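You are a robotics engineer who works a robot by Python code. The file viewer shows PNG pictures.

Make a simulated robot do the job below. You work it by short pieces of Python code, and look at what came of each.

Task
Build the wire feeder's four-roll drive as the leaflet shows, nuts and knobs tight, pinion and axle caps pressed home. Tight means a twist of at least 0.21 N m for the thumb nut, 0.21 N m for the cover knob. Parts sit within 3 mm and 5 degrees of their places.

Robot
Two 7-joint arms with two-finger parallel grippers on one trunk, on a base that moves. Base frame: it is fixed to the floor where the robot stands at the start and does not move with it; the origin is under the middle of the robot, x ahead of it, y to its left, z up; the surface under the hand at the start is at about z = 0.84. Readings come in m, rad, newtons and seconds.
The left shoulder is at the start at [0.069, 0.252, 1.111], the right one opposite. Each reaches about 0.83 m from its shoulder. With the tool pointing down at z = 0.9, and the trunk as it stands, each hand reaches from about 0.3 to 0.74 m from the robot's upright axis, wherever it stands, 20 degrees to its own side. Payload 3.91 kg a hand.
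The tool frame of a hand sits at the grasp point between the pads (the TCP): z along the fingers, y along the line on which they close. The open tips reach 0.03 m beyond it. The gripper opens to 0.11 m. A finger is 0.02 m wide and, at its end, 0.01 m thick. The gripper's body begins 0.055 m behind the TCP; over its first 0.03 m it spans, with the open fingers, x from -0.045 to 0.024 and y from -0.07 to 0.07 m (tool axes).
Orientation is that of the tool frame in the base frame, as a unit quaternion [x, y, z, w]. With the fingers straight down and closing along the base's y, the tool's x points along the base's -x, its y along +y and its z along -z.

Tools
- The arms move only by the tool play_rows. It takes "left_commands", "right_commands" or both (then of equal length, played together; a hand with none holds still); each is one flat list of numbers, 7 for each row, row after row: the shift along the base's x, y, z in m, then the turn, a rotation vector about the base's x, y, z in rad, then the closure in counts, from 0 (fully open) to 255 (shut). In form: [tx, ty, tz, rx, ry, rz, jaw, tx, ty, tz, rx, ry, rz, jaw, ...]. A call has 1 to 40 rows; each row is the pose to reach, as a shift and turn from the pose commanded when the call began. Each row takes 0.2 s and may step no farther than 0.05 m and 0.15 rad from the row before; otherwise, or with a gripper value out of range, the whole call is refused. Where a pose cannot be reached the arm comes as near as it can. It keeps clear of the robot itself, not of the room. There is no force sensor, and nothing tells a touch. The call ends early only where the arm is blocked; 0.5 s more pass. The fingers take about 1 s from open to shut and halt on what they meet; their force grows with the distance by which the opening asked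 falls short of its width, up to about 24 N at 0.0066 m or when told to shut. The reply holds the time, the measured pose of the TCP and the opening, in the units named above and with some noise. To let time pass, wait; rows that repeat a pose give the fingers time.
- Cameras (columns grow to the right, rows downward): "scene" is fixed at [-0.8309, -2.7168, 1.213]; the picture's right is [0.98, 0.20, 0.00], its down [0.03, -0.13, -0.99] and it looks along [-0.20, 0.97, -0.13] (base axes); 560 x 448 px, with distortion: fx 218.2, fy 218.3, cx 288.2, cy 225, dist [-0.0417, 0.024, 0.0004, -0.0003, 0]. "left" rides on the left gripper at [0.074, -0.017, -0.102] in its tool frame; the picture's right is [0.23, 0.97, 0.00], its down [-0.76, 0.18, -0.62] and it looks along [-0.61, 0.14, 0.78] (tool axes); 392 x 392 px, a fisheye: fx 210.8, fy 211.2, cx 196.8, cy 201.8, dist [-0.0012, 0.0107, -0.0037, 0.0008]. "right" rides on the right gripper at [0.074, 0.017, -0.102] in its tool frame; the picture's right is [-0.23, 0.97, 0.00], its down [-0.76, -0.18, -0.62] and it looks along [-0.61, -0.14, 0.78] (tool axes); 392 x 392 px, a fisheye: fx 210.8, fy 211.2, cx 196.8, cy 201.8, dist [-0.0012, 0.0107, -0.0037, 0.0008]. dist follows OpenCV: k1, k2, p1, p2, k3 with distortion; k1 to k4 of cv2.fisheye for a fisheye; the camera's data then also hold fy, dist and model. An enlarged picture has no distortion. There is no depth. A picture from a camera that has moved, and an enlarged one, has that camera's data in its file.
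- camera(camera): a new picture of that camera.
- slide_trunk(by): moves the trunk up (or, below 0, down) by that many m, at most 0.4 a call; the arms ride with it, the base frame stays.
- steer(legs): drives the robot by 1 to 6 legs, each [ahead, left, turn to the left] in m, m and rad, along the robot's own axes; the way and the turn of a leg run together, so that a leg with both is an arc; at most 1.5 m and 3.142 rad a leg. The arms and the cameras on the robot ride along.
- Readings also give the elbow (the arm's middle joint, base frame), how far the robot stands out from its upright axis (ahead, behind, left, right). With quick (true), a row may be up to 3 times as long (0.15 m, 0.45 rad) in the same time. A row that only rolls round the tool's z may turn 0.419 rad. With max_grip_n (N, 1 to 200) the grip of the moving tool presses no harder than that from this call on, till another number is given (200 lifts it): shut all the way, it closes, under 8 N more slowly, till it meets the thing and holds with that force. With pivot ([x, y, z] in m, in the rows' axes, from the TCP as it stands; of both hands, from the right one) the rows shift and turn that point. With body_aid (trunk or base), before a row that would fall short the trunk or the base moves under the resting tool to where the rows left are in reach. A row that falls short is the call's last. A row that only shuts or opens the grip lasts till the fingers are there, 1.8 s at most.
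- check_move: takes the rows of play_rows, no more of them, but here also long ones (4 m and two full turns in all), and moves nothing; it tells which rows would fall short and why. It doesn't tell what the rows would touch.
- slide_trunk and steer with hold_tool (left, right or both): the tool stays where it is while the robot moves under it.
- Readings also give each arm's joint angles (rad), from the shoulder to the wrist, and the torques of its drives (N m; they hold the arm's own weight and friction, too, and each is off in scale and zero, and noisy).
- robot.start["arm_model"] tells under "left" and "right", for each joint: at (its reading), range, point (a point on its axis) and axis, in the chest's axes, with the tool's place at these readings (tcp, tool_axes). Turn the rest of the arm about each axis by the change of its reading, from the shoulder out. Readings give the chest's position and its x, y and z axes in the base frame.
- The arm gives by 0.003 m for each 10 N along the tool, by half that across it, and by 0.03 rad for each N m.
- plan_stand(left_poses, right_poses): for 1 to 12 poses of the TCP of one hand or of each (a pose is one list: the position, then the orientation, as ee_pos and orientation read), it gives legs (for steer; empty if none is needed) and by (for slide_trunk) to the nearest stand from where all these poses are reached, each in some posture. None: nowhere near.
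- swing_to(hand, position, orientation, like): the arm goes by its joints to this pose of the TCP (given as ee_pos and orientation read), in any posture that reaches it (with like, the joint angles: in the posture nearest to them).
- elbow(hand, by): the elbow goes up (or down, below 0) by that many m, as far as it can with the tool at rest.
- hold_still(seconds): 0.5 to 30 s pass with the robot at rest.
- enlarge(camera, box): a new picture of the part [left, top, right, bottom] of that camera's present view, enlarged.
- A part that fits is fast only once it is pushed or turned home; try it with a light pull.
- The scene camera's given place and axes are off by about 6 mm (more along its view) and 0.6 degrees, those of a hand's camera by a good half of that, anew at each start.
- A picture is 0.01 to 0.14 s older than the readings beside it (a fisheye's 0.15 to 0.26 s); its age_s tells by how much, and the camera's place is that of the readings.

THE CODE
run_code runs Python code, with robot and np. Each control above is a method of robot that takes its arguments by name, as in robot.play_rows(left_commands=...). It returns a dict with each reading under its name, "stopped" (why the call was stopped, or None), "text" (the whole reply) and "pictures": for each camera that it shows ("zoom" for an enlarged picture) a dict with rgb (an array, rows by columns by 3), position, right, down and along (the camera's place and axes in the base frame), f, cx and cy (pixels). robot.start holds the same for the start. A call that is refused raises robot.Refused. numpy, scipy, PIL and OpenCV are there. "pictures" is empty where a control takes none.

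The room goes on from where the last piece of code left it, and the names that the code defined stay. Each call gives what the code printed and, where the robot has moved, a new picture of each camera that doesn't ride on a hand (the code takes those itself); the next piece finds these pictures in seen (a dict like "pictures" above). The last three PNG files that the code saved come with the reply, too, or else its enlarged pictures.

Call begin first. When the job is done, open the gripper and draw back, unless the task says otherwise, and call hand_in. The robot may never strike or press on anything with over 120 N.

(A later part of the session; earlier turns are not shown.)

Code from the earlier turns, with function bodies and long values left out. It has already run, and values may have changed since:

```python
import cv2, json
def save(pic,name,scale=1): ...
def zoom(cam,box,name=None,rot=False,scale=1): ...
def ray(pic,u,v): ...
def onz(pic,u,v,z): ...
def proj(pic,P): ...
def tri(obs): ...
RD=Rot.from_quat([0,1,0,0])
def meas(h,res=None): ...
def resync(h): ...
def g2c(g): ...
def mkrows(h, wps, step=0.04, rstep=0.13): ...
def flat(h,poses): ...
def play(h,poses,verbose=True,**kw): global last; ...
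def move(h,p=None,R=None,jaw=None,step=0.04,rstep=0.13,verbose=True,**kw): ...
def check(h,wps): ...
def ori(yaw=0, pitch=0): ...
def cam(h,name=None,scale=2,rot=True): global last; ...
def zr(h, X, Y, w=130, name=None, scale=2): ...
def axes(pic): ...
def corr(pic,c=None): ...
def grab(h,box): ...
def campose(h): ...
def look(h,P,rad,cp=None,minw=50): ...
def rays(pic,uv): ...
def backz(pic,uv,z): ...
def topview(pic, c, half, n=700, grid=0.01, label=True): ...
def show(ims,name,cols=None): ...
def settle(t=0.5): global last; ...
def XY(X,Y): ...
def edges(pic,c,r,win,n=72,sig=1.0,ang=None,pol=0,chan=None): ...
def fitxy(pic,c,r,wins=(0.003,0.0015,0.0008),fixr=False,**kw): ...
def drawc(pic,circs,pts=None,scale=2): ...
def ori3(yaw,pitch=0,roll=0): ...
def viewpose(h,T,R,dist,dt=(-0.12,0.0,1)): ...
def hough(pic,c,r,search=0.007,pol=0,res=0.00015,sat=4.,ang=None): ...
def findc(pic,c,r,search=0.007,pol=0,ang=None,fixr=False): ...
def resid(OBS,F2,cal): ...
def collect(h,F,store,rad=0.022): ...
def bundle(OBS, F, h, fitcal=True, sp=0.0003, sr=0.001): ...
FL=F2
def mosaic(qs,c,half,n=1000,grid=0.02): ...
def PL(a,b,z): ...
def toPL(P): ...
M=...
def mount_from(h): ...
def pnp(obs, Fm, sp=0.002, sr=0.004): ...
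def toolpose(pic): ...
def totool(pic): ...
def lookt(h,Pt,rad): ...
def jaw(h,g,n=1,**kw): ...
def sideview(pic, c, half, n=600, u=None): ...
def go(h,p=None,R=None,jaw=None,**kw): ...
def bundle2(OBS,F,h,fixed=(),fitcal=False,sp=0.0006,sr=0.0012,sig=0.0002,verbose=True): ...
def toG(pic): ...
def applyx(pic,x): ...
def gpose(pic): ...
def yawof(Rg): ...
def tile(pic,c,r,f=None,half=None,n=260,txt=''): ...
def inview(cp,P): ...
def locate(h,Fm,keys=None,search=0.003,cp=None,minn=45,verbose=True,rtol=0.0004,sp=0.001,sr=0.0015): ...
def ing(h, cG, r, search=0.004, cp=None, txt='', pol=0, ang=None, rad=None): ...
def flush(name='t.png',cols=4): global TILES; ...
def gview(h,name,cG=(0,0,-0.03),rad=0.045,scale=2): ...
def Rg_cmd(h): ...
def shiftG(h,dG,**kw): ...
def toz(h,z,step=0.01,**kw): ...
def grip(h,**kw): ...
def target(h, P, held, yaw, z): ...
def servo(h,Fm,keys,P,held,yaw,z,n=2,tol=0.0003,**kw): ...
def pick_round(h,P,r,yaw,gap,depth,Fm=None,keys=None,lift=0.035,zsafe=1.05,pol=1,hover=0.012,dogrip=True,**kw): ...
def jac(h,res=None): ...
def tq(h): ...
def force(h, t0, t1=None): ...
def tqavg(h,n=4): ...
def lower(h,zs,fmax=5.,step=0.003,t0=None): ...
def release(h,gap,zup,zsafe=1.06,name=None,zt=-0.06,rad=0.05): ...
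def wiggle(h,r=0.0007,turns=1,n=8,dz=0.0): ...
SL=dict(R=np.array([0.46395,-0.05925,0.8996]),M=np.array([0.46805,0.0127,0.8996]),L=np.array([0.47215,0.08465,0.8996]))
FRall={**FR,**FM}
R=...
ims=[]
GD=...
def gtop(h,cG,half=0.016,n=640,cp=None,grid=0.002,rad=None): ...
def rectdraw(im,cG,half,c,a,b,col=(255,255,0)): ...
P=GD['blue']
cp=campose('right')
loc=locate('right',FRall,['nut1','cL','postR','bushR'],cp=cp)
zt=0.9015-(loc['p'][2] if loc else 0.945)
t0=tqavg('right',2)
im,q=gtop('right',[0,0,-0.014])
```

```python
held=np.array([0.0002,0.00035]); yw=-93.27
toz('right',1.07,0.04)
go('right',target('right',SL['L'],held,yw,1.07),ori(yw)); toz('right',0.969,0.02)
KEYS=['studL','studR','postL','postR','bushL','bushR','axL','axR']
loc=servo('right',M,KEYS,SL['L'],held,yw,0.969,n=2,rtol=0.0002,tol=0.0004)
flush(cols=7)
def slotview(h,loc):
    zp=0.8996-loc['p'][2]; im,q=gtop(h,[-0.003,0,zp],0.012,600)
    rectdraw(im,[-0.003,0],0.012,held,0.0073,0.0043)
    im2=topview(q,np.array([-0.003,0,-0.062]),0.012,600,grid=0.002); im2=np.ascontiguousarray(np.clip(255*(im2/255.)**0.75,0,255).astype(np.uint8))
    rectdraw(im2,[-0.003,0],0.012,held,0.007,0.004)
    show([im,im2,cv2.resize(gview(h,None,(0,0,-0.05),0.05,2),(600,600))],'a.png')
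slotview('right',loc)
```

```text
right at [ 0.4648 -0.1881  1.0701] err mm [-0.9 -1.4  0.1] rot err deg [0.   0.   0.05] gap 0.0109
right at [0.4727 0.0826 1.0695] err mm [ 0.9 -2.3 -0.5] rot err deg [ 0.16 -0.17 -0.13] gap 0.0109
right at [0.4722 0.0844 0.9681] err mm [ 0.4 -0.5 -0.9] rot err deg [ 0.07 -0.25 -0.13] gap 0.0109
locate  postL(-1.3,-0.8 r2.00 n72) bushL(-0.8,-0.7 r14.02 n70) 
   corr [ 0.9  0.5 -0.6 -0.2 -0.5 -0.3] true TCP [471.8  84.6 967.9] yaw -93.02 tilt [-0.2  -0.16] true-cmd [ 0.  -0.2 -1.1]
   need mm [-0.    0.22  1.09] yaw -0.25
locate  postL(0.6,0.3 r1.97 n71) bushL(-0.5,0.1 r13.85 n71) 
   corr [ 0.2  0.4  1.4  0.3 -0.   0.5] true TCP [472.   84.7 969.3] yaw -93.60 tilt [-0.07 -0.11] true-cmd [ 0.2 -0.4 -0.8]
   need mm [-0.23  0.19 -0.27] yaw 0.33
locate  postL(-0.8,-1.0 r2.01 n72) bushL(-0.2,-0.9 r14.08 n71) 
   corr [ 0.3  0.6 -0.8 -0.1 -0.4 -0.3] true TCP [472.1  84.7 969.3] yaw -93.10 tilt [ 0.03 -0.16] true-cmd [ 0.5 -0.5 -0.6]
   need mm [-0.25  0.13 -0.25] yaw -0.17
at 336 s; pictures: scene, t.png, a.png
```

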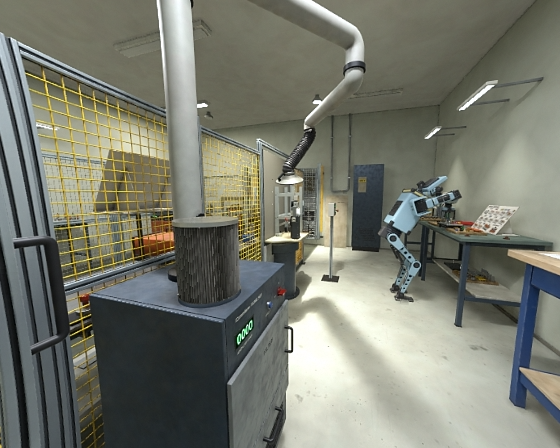

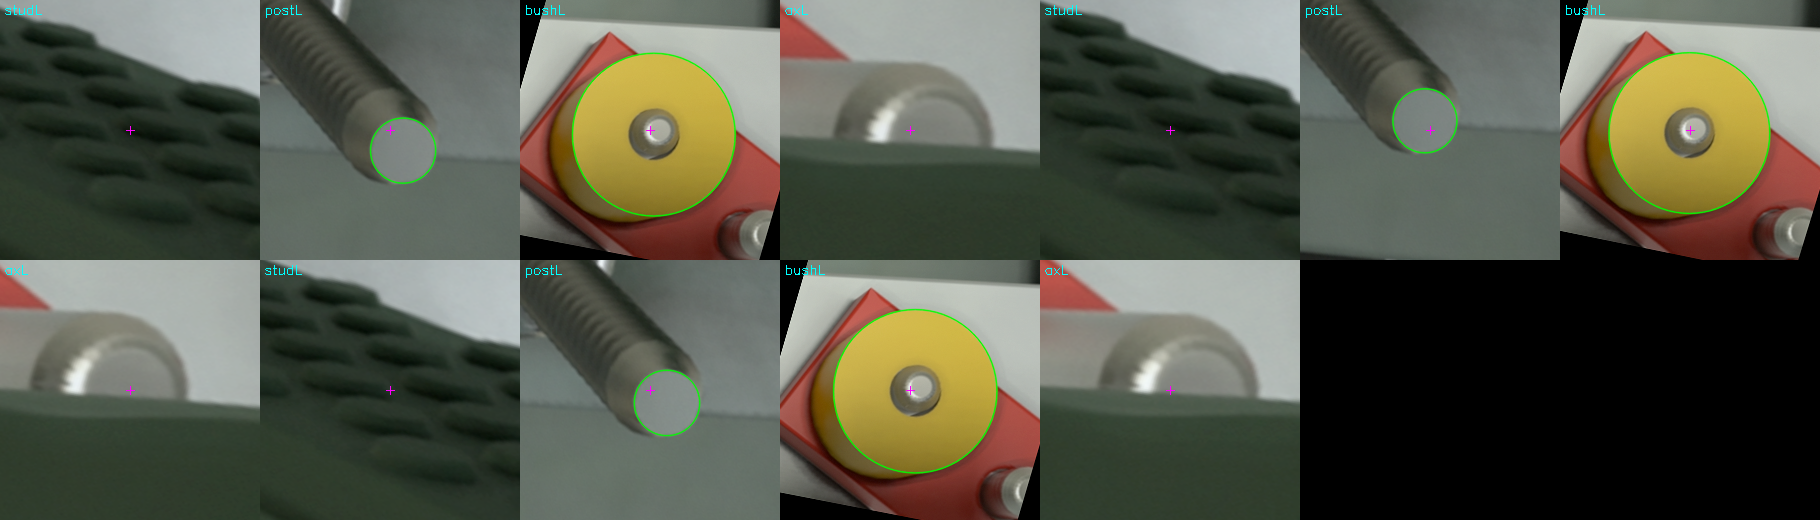

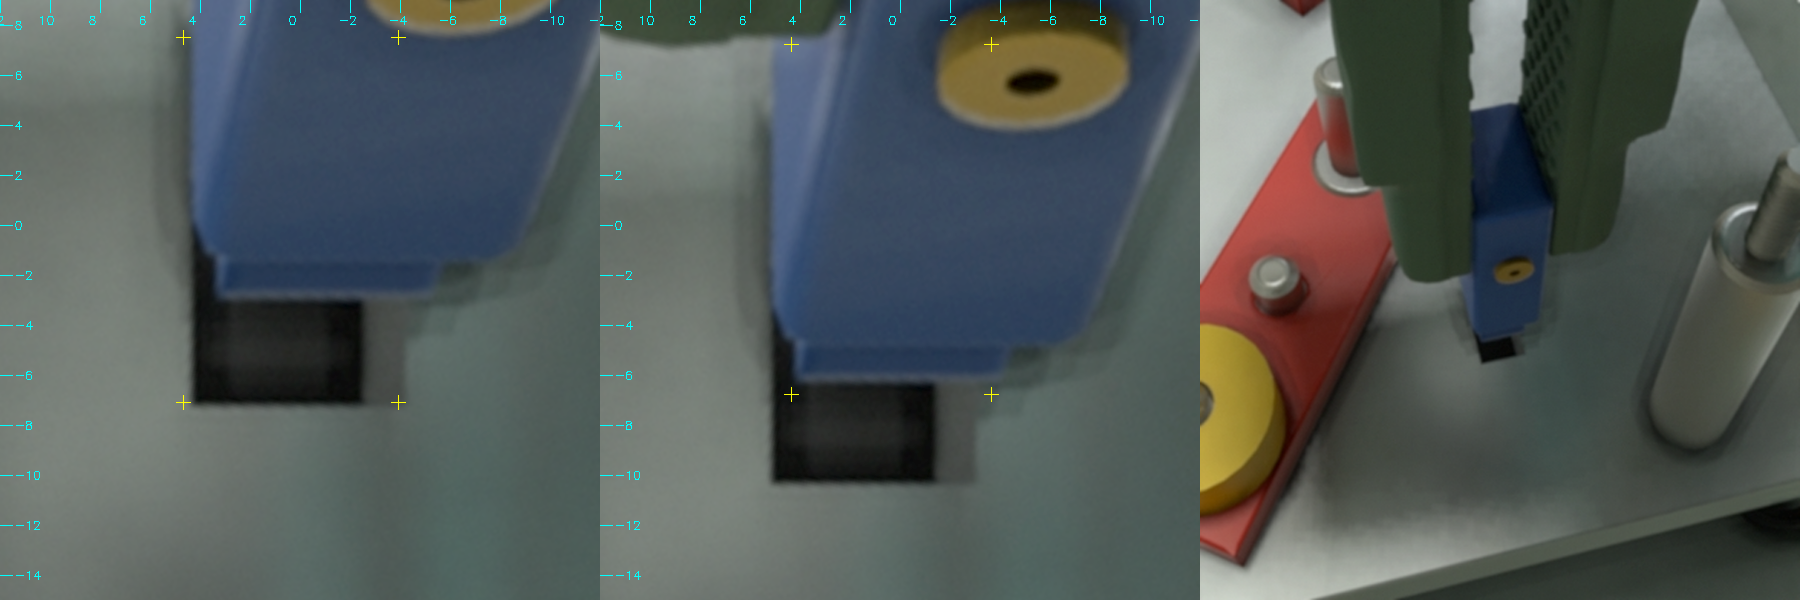

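```python
shiftG('right',[-0.0002,0,0],verbose=False); toz('right',0.966,verbose=False); t0=tqavg('right')
ok=lower('right',[0.963,0.961,0.959,0.956,0.9535,0.952,0.951,0.950],t0=t0)
loc=locate('right',M,['postL','bushL'],rtol=0.0002); TILES=[]
im,q=gtop('right',[0,0,-0.014]); show([rectdraw(im,[0,0],0.016,[0,0],0.01,0.006),gview('right',None,(0,0,-0.04),0.04,2)],'a.png')
```

```text
z 963.0  err [0.5 0.5 0.2] F [ 0.3  0.6 -0.9] gap 0.0109
  z 961.0  err [-0.7 -0.9 -0.2] F [-0.3 -1.3  0.9] gap 0.0109
  z 959.0  err [ 0.5 -0.2  0.4] F [-0.1 -1.9  2.9] gap 0.0109
  z 956.0  err [ 1.3 -2.  -0.6] F [-0.7 -2.2  0.2] gap 0.0109
  z 953.5  err [-1.6 -1.2  1.1] F [-0.2 -3.4  1.4] gap 0.0109
  z 952.0  err [-0.3 -0.7  0.6] F [-0.4 -0.8  0.7] gap 0.0109
  z 951.0  err [ 0.7 -2.7 -1. ] F [ 0.  -3.3  1. ] gap 0.0109
  z 950.0  err [ 0.6 -2.7  0. ] F [-0.2 -4.5  3.7] gap 0.0109
locate  postL(-0.2,-0.4 r2.01 n57) bushL(0.1,-0.5 r13.99 n69) 
   corr [ 0.   0.3 -0.2  0.3  0.2  0.4] true TCP [471.6  85.1 950.8] yaw -93.15 tilt [-0.07  0.09] true-cmd [-0.  -0.4  0.8]
at 347 s; pictures: scene, a.png
```

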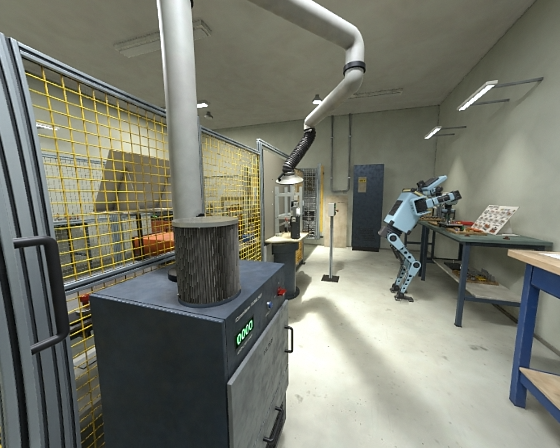

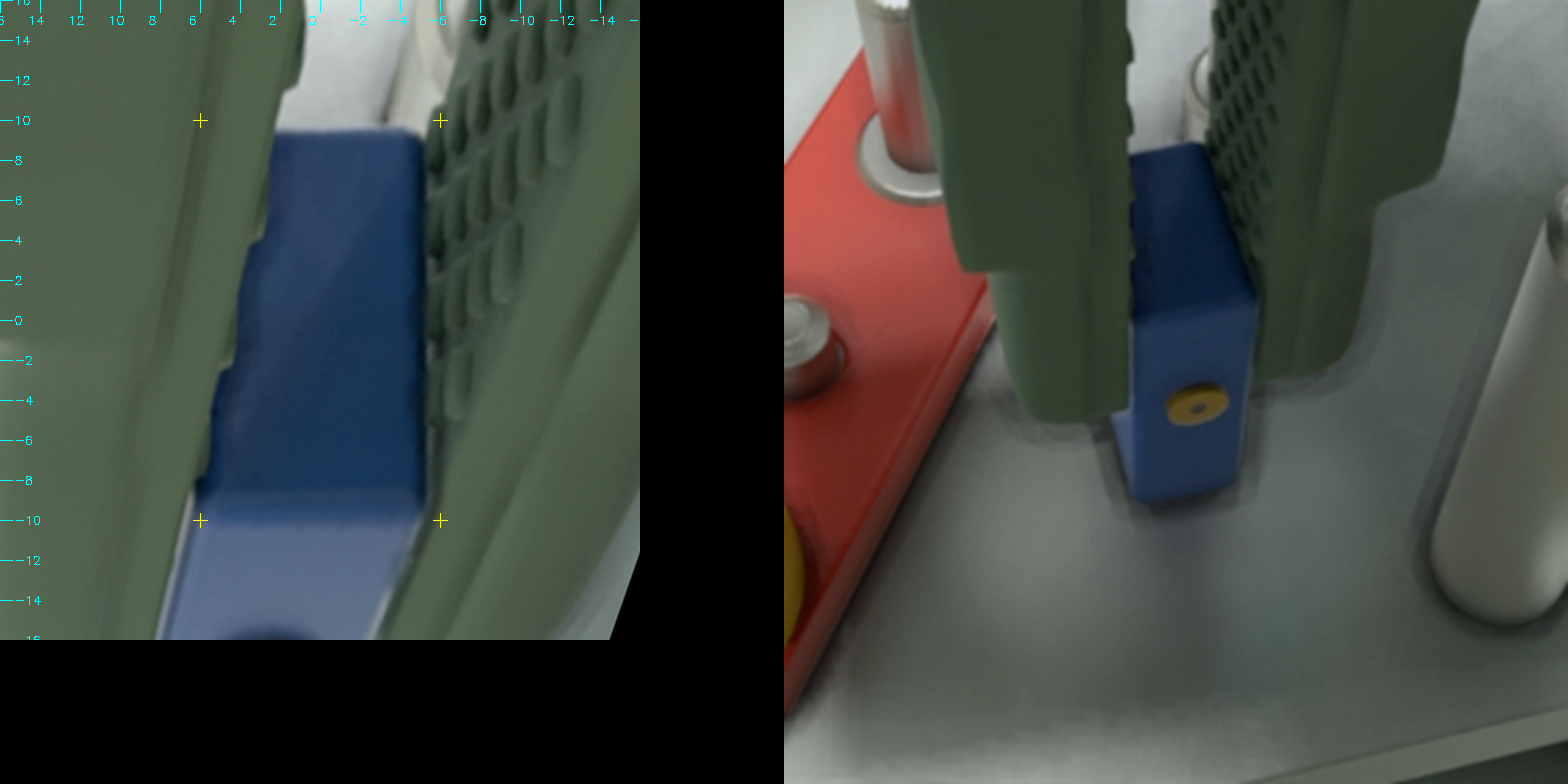

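```python
lower('right',[0.9485,0.9475],fmax=12,t0=t0); loc=locate('right',M,['postL','bushL'],rtol=0.0002); TILES=[]
toz('right',0.951,verbose=False); im1=release('right',0.024,0.985,1.07,zt=-0.06,rad=0.04)
def guide_hover(k):
    P=GD[k]; go('right',[P[0],P[1],1.07],ori(-95.8),g2c(0.028),verbose=False); toz('right',0.945,0.03,verbose=False); settle(0.7)
    cp=campose('right'); loc=locate('right',FRall,['nut1','cL','nut2'],cp=cp); TILES.clear()
    zt=0.9015-(loc['p'][2] if loc else 0.9445); im,q=gtop('right',[0,0,zt],cp=cp); return [rectdraw(im,[0,0],0.016,[0,0],0.01,0.006),cv2.resize(gview('right',None,(0,0,-0.05),0.05,2),(640,640))]
show(guide_hover('black')+[im1],'a.png')
```

```text
z 948.5  err [ 0.6 -2.7  1.5] F [-0.4 -5.3  7.9] gap 0.0109
  z 947.5  err [ 0.5 -2.8  2.5] F [-0.1 -3.   9.7] gap 0.0109
locate  postL(0.4,-1.1 r2.08 n54) bushL(0.9,-1.2 r14.02 n70) 
   corr [-0.7  0.9 -0.3  0.6  0.4  0.5] true TCP [471.5  84.9 950.6] yaw -93.08 tilt [-0.16 -0.07] true-cmd [-0.1 -0.6  3.1]
locate  cL(1.3,2.1 r3.42 n72) 
   corr [-1.1 -2.2 -0.6 -0.3  0.4 -0.2] true TCP [ 461.9 -229.   944.9] yaw -95.46 tilt [ 0.32 -0.13] true-cmd [ 0.  -0.4 -0.1]
at 358 s; pictures: scene, a.png
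```

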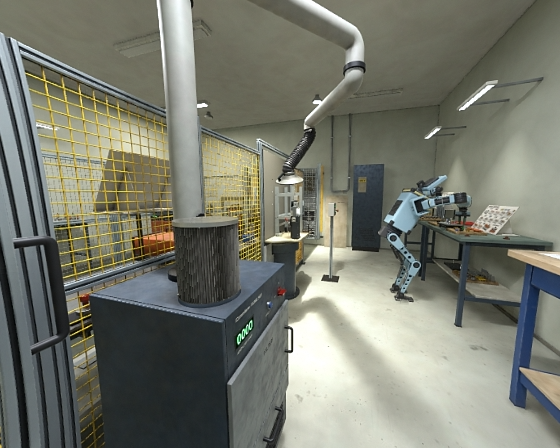

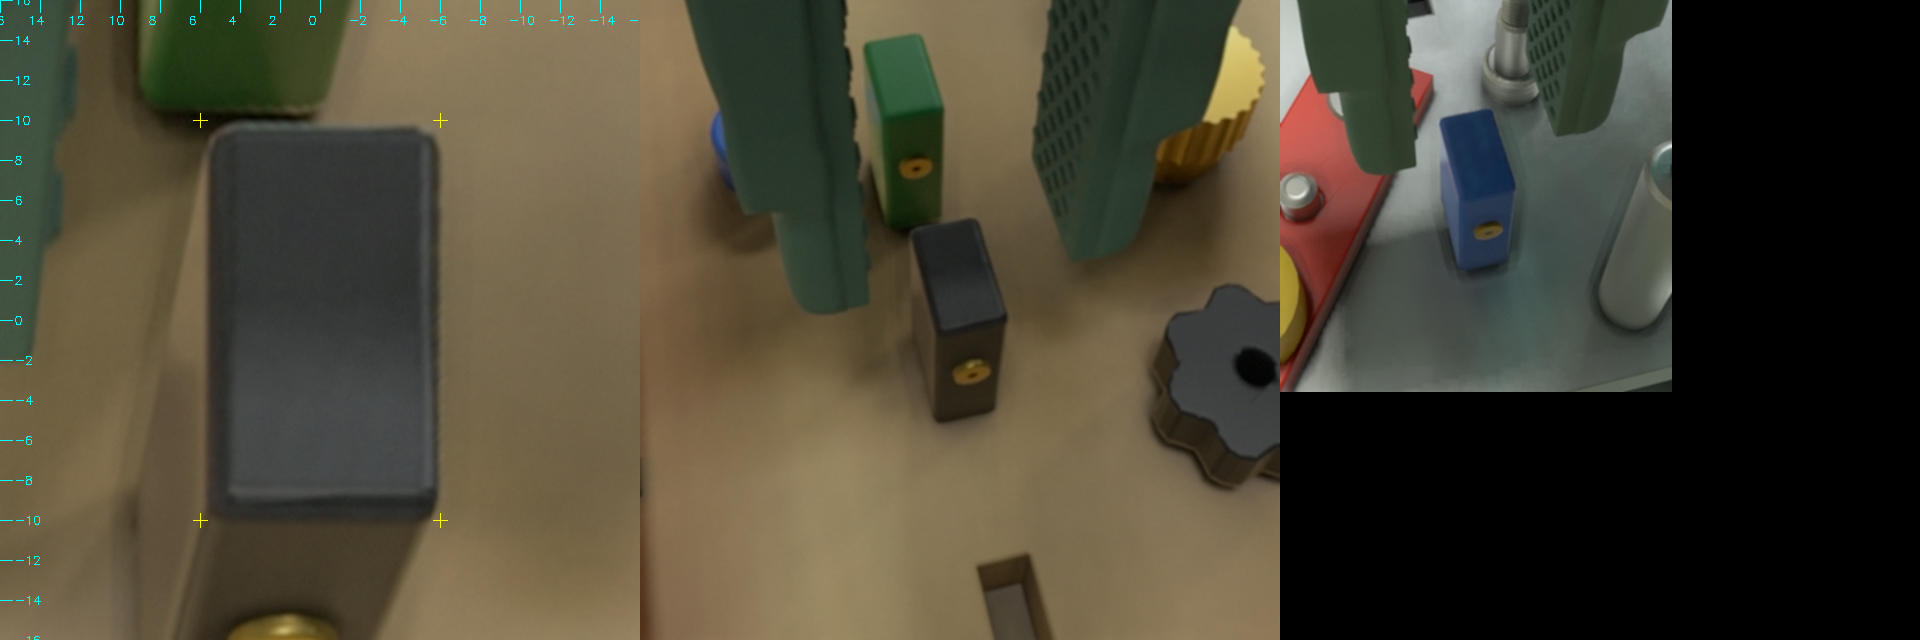

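```python
def guide_carry(dG,slot):
    global held,loc
    shiftG('right',[dG[0],dG[1],0],verbose=False); toz('right',0.916,verbose=False); g=grip('right'); assert 0.009<g<0.013
    toz('right',0.930,0.004,verbose=False); toz('right',0.96,0.01,verbose=False); settle(0.5)
    im,q=gtop('right',[0,0,-0.014]); show([rectdraw(im,[0,0],0.016,[0,0],0.01,0.006)],'b.png')
    held=np.array([0.0003,0.0002]); yw=-93.27
    toz('right',1.07,0.04,verbose=False)
    go('right',target('right',SL[slot],held,yw,1.07),ori(yw),verbose=False); toz('right',0.969,0.02,verbose=False)
    loc=servo('right',M,KEYS,SL[slot],held,yw,0.969,n=2,rtol=0.0002,tol=0.0004)
    TILES.clear(); slotview('right',loc)
guide_carry((0.0003,-0.0003),'M')
```

```text
gripped, gap 0.0111
locate  studL(-0.7,-0.6 r3.10 n62) postL(-0.8,0.5 r2.02 n59) bushL(0.3,0.1 r14.14 n71) bushR(0.3,-1.7 r14.16 n72) axL(0.0,-0.5 r2.95 n72) 
   corr [-0.2 -0.1 -1.7  0.5 -1.7 -0.4] true TCP [468.2  12.4 968.7] yaw -93.29 tilt [-0.2  -0.05] true-cmd [ 0.3 -0.7 -0.3]
   need mm [-0.32  0.65  0.29] yaw 0.02
locate  studL(0.5,-0.8 r3.09 n60) postL(0.6,-0.4 r2.00 n60) bushL(0.9,-0.5 r14.04 n70) bushR(1.0,-0.9 r14.01 n72) axL(0.9,-0.7 r2.93 n71) 
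   corr [-1.2  0.6 -0.6 -0.8 -2.9 -0.7] true TCP [468.   13.4 968.8] yaw -93.27 tilt [-0.16 -0.03] true-cmd [ 0.5 -0.3 -0.5]
   need mm [-0.18 -0.37  0.2 ] yaw -0.0
locate  studL(0.5,-0.8 r3.10 n61) postL(0.6,-0.3 r2.00 n60) bushL(0.8,-0.4 r14.04 n71) bushR(0.9,-0.8 r14.01 n72) axL(0.8,-0.7 r2.92 n72) 
   corr [-1.3  0.6 -0.6 -0.8 -3.3 -0.7] true TCP [468.1  13.4 968.8] yaw -93.27 tilt [-0.19 -0.03] true-cmd [ 0.7  0.1 -0.7]
   need mm [-0.19 -0.34  0.19] yaw 0.0
at 370 s; pictures: scene, b.png, a.png
```

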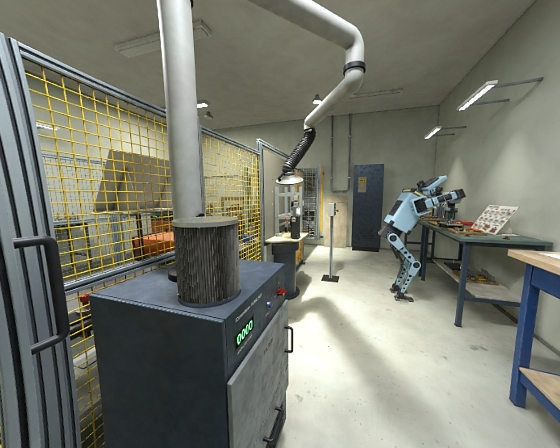

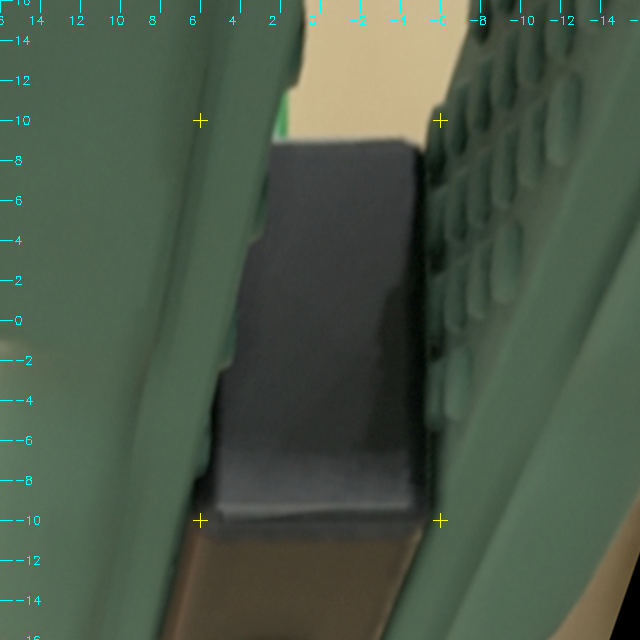

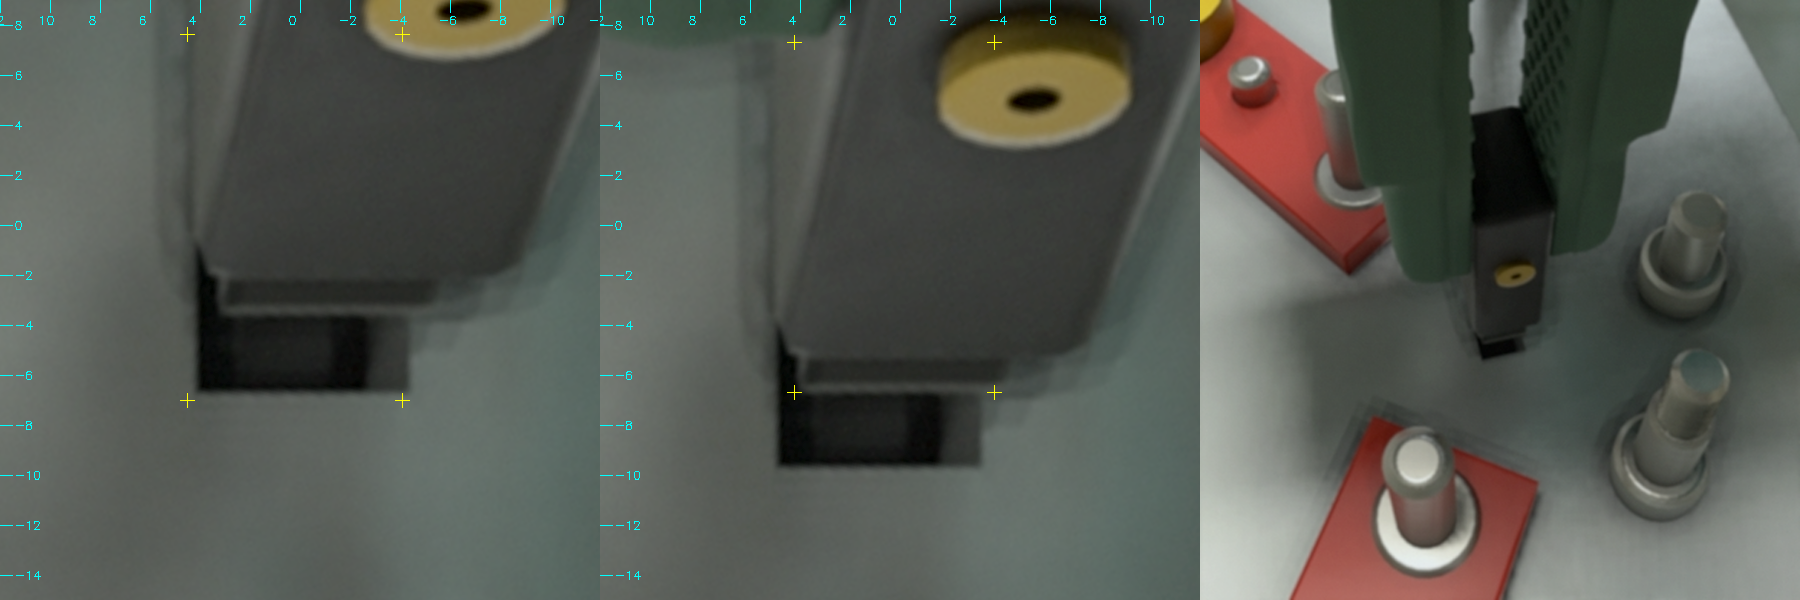

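```python
def guide_insert(dG):
    global im1
    shiftG('right',[dG[0],dG[1],0],verbose=False); toz('right',0.966,verbose=False); t0=tqavg('right')
    ok=lower('right',[0.963,0.961,0.959,0.956,0.9535,0.952],t0=t0,fmax=6)
    if not ok: return False,t0
    lower('right',[0.951,0.950,0.949,0.948],t0=t0,fmax=8)
    loc=locate('right',M,KEYS,rtol=0.0002); TILES.clear()
    im,q=gtop('right',[0,0,-0.014]); show([rectdraw(im,[0,0],0.016,[0,0],0.01,0.006),gview('right',None,(0,0,-0.04),0.04,2)],'a.png')
    return True,t0
ok,t0=guide_insert((0.0009,0))
```

```text
z 963.0  err [-0.2  0.2 -0.2] F [ 0.5 -0.1  0.1] gap 0.0111
  z 961.0  err [-0.7 -0.9 -1. ] F [ 0.6 -0.3  0.5] gap 0.0111
  z 959.0  err [-0.3  0.1 -1.1] F [ 0.3 -0.3  0.6] gap 0.0111
  z 956.0  err [ 0.9 -0.7 -0.9] F [0.3 1.6 0.1] gap 0.0111
  z 953.5  err [ 0.9 -1.1  0.5] F [ 0.4 -0.1  0.3] gap 0.0111
  z 952.0  err [ 0.3 -0.7 -0.2] F [ 0.6 -0.2  0.4] gap 0.0111
  z 951.0  err [ 0.8 -1.1  0.8] F [ 1.  -0.   1.4] gap 0.0111
  z 950.0  err [ 0.8 -1.1  1.8] F [ 0.5 -0.2  3.5] gap 0.0111
  z 949.0  err [ 0.8 -1.1  2.8] F [ 0.2 -0.4  5.9] gap 0.0111
  z 948.0  err [ 0.8 -1.1  3.8] F [-0.1 -1.6  7.7] gap 0.0111
locate  studL(0.4,0.5 r3.02 n57) postL(0.5,0.4 r1.99 n51) bushL(0.1,0.6 r13.95 n68) axL(0.3,0.6 r2.92 n67) 
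   corr [-0.4 -0.6  0.3  0.4 -1.4 -1.2] true TCP [467.4  11.8 950.5] yaw -93.32 tilt [-0.15 -0.24] true-cmd [ 0.  -0.6  2.5]
at 383 s; pictures: scene, a.png
```

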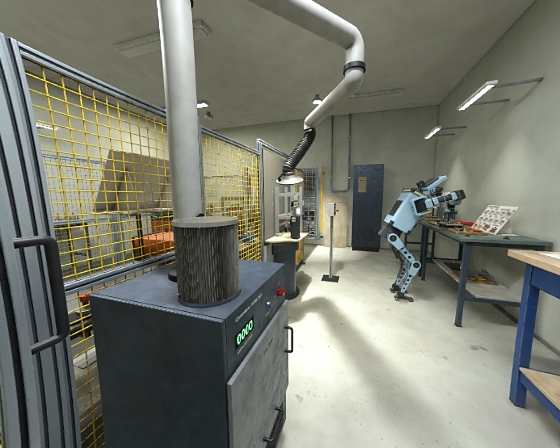

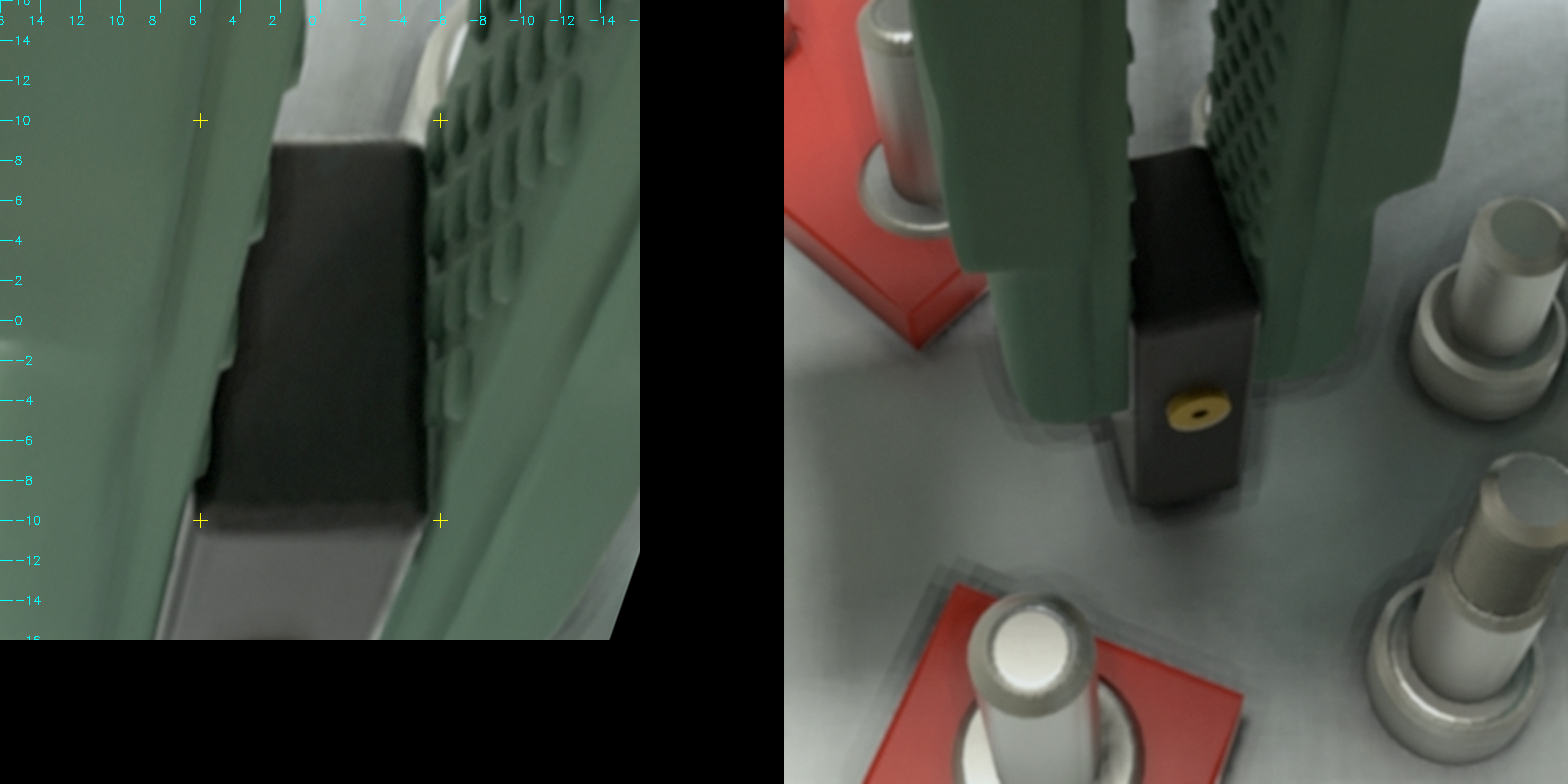

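```python
toz('right',0.951,verbose=False); im1=release('right',0.024,0.985,1.07,zt=-0.06,rad=0.04)
show(guide_hover('green')+[im1],'a.png')
```

```text
locate  nut1(0.2,0.7 r4.30 n72) cL(-0.1,0.5 r3.39 n72) 
   corr [ 0.  -0.5  0.3 -0.2  0.1  0.5] true TCP [ 457.1 -270.6  944.9] yaw -95.46 tilt [0.02 0.07] true-cmd [-0.5 -0.7 -0.1]
at 391 s; pictures: scene, a.png
```

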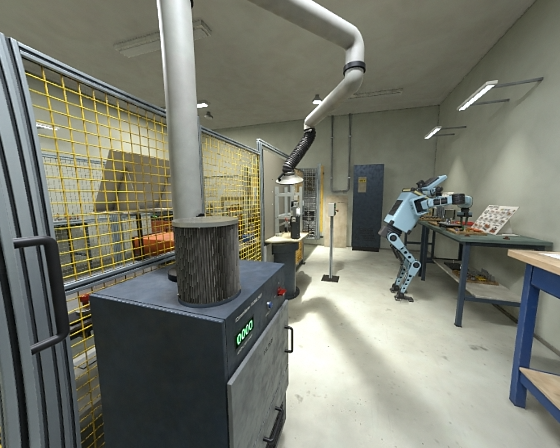

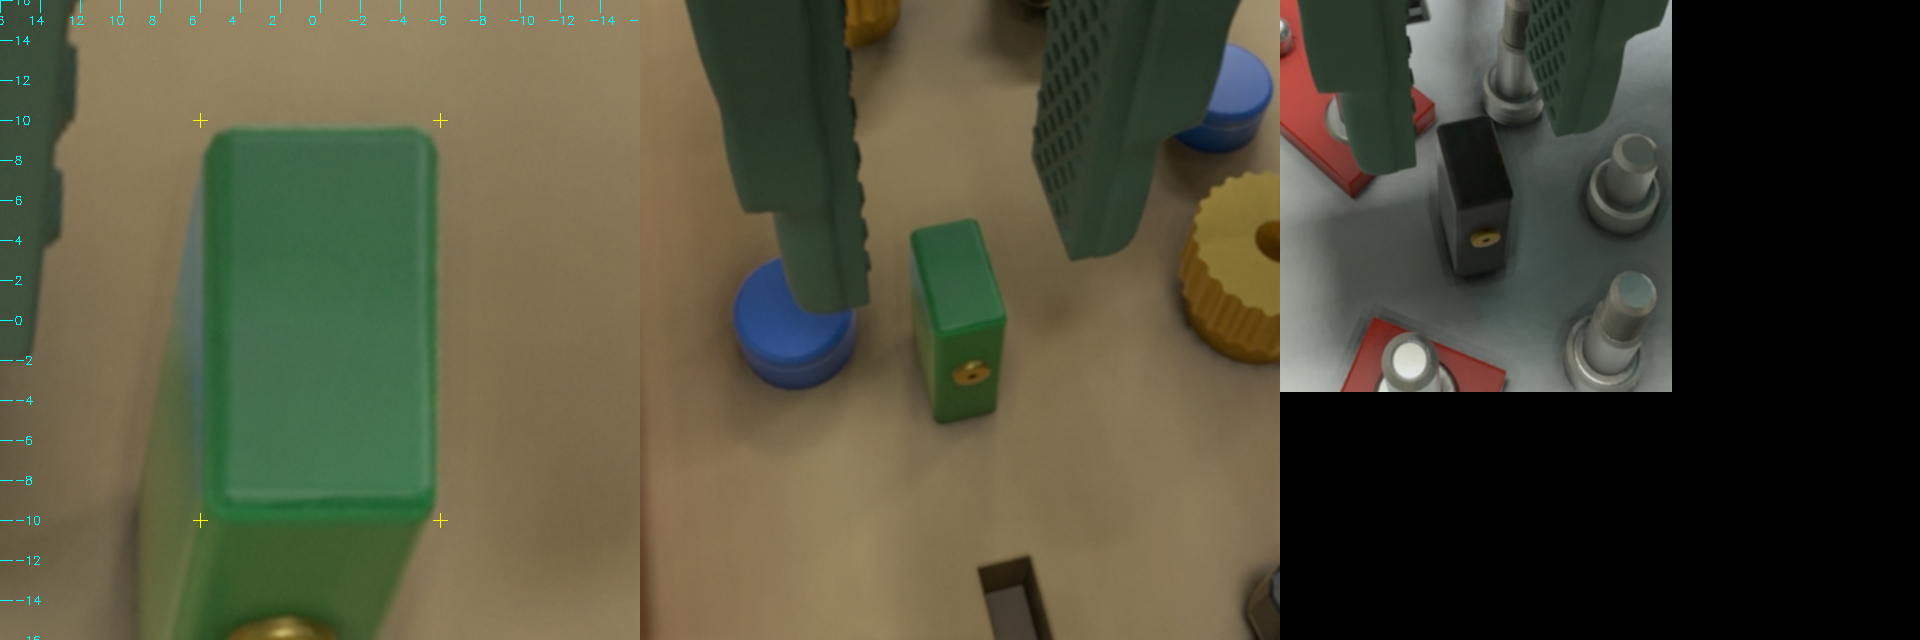

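```python
guide_carry((0.0,-0.0002),'R')
```

```text
gripped, gap 0.0115
locate  studL(0.8,0.5 r3.15 n60) studR(0.8,0.1 r3.10 n61) bushR(1.2,0.0 r14.00 n70) axL(1.1,0.4 r2.93 n72) axR(1.1,0.1 r2.94 n72) 
   corr [-1.1 -0.2 -0.6 -1.  -0.5  0.3] true TCP [463.7 -60.1 968.9] yaw -93.19 tilt [ 0.17 -0.05] true-cmd [-0.  -1.2 -0.1]
   need mm [0.03 1.17 0.12] yaw -0.08
locate  studL(-1.2,0.2 r3.13 n61) studR(-1.0,0.0 r2.97 n56) bushR(-1.1,0.2 r13.92 n71) axL(-1.0,0.1 r2.91 n72) axR(-1.0,0.0 r2.93 n71) 
   corr [ 0.8  0.2 -0.1 -1.9 -1.3  0.1] true TCP [464.3 -58.4 968.9] yaw -93.18 tilt [ 0.17 -0.03] true-cmd [ 0.5 -0.6 -0.2]
   need mm [-0.56 -0.55  0.1 ] yaw -0.09
locate  studL(-0.2,-0.7 r3.16 n61) studR(-0.0,-1.2 r3.00 n50) bushR(0.5,-1.3 r14.02 n70) axL(0.2,-0.8 r2.93 n72) axR(0.3,-1.1 r2.95 n71) 
   corr [-0.3  1.  -0.9 -0.7 -0.5 -1.2] true TCP [463.5 -58.6 969. ] yaw -93.16 tilt [ 0.28 -0.  ] true-cmd [ 0.3 -0.3 -0.2]
   need mm [ 0.27 -0.31 -0.02] yaw -0.11
at 404 s; pictures: scene, b.png, a.png
```

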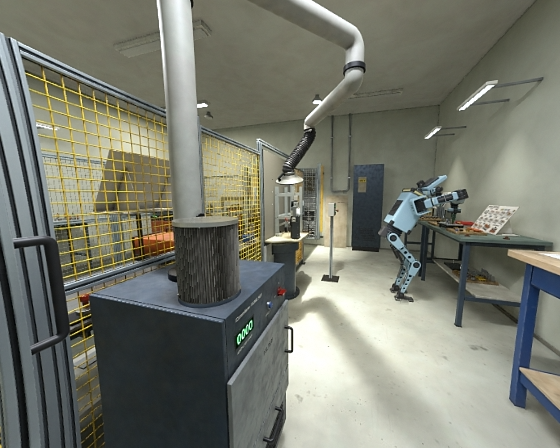

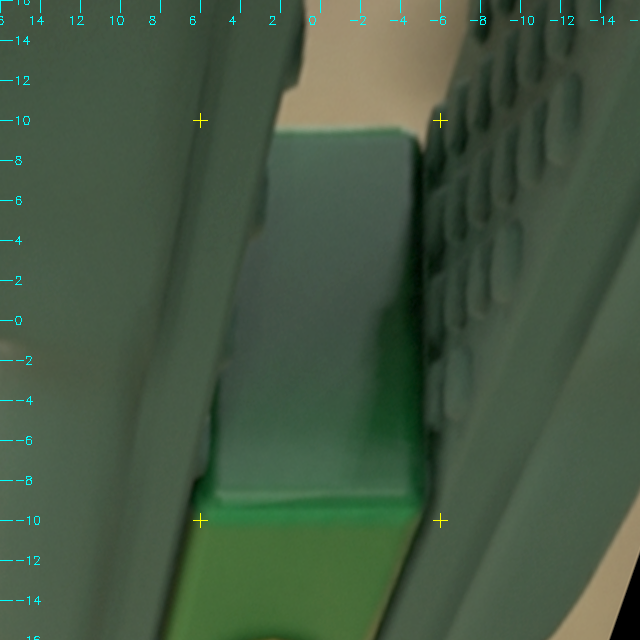

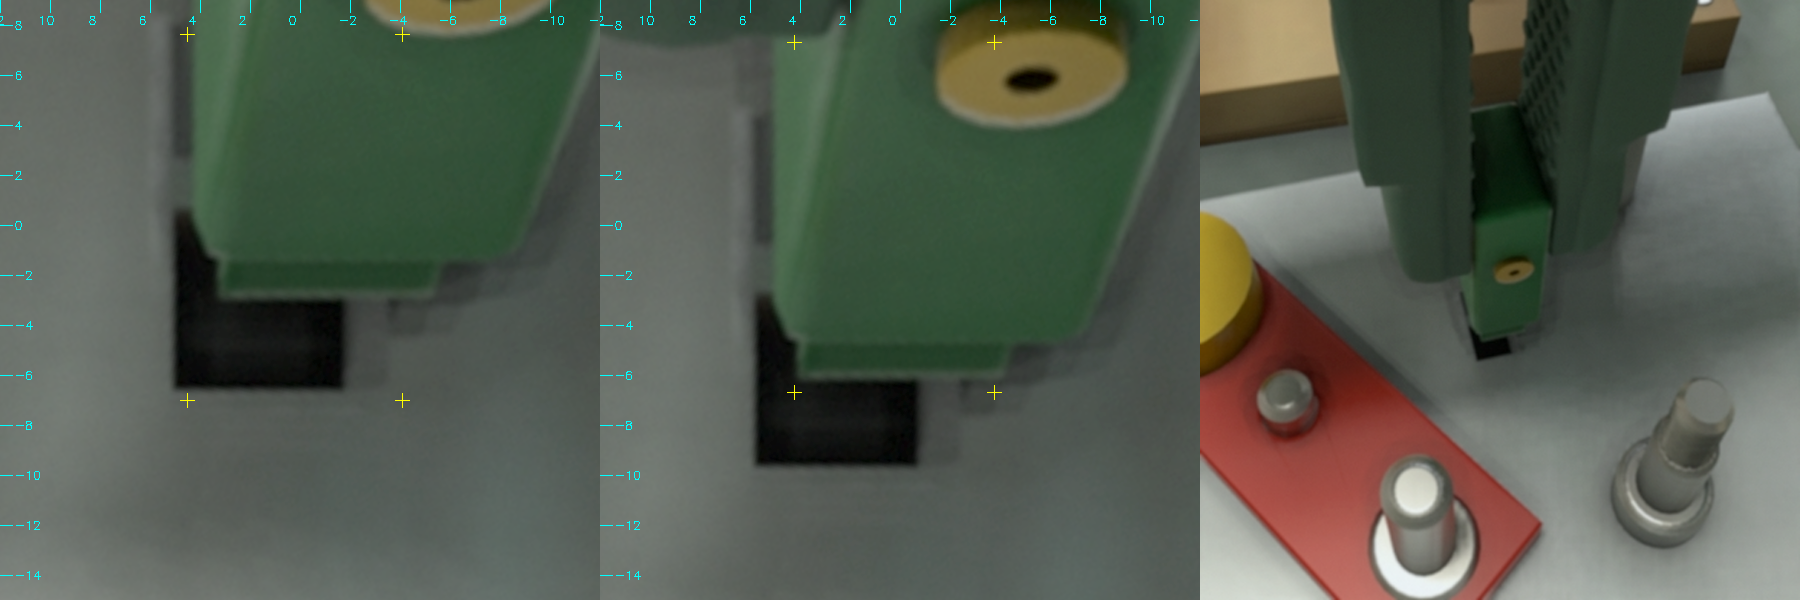

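```python
ok,t0=guide_insert((0.0004,0.0006))
```

```text
z 963.0  err [ 0.6 -1.3  0.4] F [ 0.4 -0.3  0.2] gap 0.0115
  z 961.0  err [-0.1 -2.3  0. ] F [ 0.1 -0.3  0.3] gap 0.0115
  z 959.0  err [ 0.2 -1.1 -0.9] F [-0.2 -0.2  0.2] gap 0.0115
  z 956.0  err [-0.3 -1.8  0.5] F [0.6 0.4 0.1] gap 0.0115
  z 953.5  err [ 0.6 -0.4  0.1] F [ 0.2 -0.2  0.7] gap 0.0115
  z 952.0  err [-0.7 -1.5  0.6] F [0.4 0.  0.4] gap 0.0115
  z 951.0  err [-0.8 -1.5  1.2] F [ 0.1 -0.7  1.7] gap 0.0115
  z 950.0  err [-0.2 -0.8  1.3] F [-0.  -1.6  5.7] gap 0.0115
  z 949.0  err [-0.3 -0.8  2.3] F [-0.2 -2.1  7.8] gap 0.0115
  z 948.0  err [-0.3 -0.8  3.3] F [-0.8 -2.4 10. ] gap 0.0115
  contact
locate  studL(0.2,0.1 r3.10 n60) studR(0.4,-0.5 r3.00 n61) bushR(0.9,-0.4 r14.01 n71) axL(0.6,0.1 r2.94 n72) axR(0.7,-0.4 r2.95 n64) 
   corr [-0.7  0.3 -0.9 -2.  -0.7 -1.3] true TCP [463.9 -59.4 951.1] yaw -93.18 tilt [0.08 0.02] true-cmd [ 0.1 -0.7  3.1]
at 416 s; pictures: scene, a.png
```

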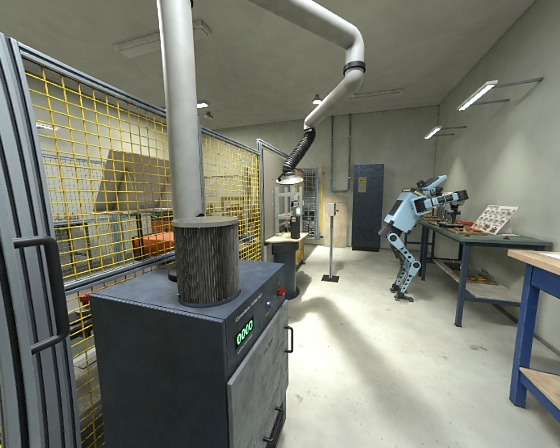

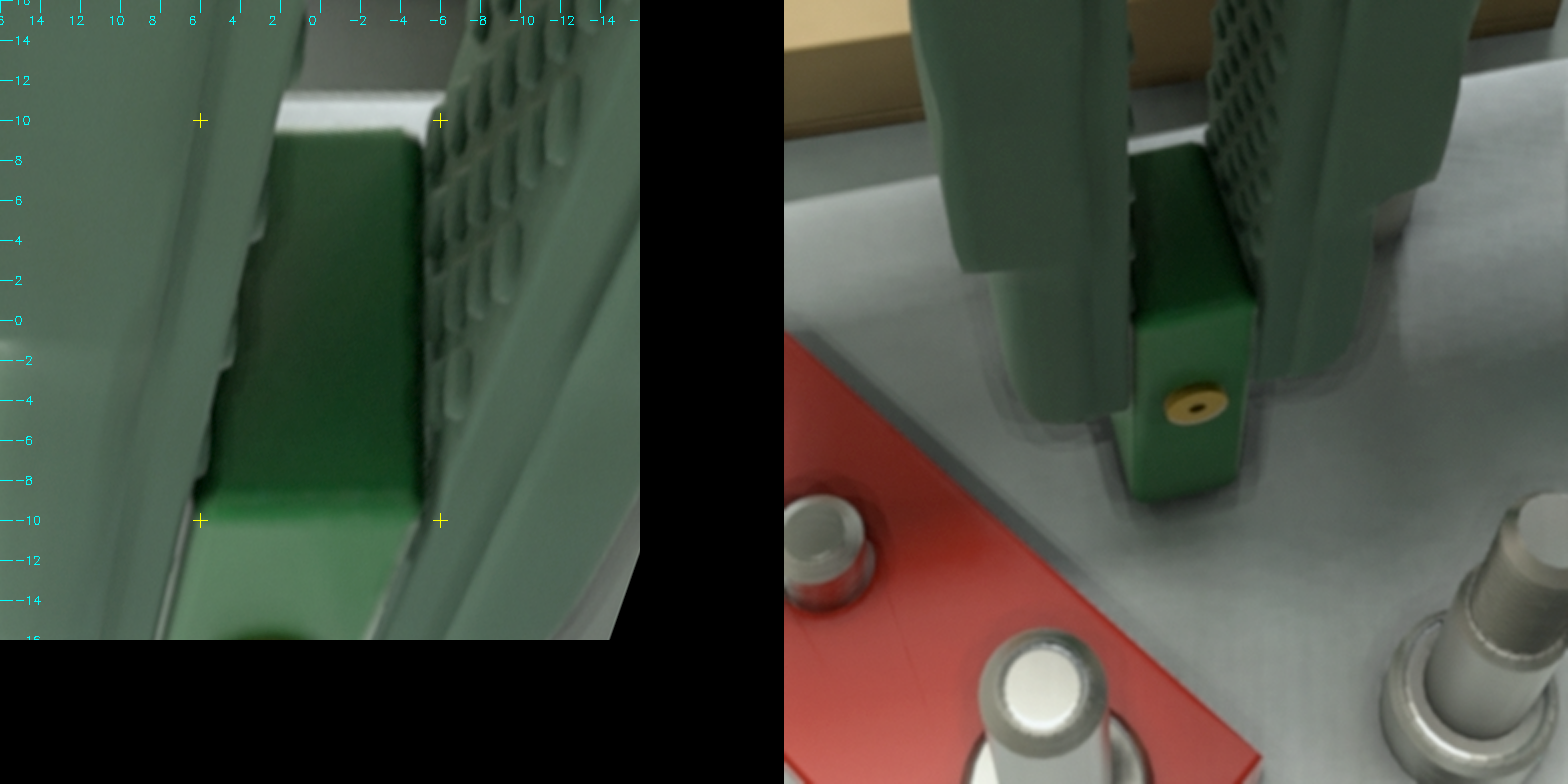

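```python
toz('right',0.9512,verbose=False); im1=release('right',0.024,0.985,1.07,zt=-0.06,rad=0.04)
PARKR=[0.48,-0.33,1.10]; go('right',[0.48,-0.20,1.09],ori(-40)); go('right',PARKR,RD)
def polar(pic,c,r0,r1,nr=60,na=1440):
    th=np.arange(na)/na*2*np.pi; rr=np.linspace(r1,r0,nr)
    P=np.stack([c[0]+np.outer(rr,np.cos(th)),c[1]+np.outer(rr,np.sin(th)),np.full((nr,na),c[2])],-1).reshape(-1,3)
    uv=proj(pic,P); return cv2.remap(np.ascontiguousarray(pic['rgb']).astype(np.uint8),uv[:,0].reshape(nr,na).astype(np.float32),uv[:,1].reshape(nr,na).astype(np.float32),cv2.INTER_CUBIC)
ims=[]
for k,P,dz in (('pin',[0.675,0.218,1.0],0.014),('g2',[0.624,0.252,1.0],0.012),('pr2',[0.47,0.232,1.0],0.012)):
    go('left',P,RD,0,verbose=False); settle(0.7); cp=campose('left'); c,r_=FL[k]
    q=look('left',c-[0,0,dz/2],0.027,cp); f=findc(q,c,r_,0.003,pol=1); print(k,f['c'],f['r'],f['n'])
    cc=f['c']-[0,0,dz]; pl=polar(q,cc,0.015,0.023,80); ims.append(pl)
    row=polar(q,cc,0.0195 if k!='pin' else 0.0172,0.0203 if k!='pin' else 0.018,5).astype(float).mean((0,2)); sp=np.abs(np.fft.rfft(row)); print('teeth',20+np.argsort(-sp[20:45])[:3])
    TILES.append(topview(q,cc,0.025,500,grid=0.005))
show(ims,'a.png',1); flush()
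```

```text
right at [ 0.4804 -0.2     1.0889] err mm [ 0.4  0.  -1.1] rot err deg [0.15 0.07 0.12] gap 0.0239
right at [ 0.4804 -0.3309  1.0994] err mm [ 0.4 -0.9 -0.6] rot err deg [ 0.11  0.   -0.11] gap 0.0239
pin [0.6067 0.2003 0.8854] 0.005825753077440825 65
teeth [27 26 29]
g2 [0.5544 0.2346 0.8832] 0.005325849332637442 72
teeth [30 29 32]
pr2 [0.4458 0.2143 0.8835] 0.0053522805401003985 63
teeth [31 30 28]
at 431 s; pictures: scene, a.png, t.png
```

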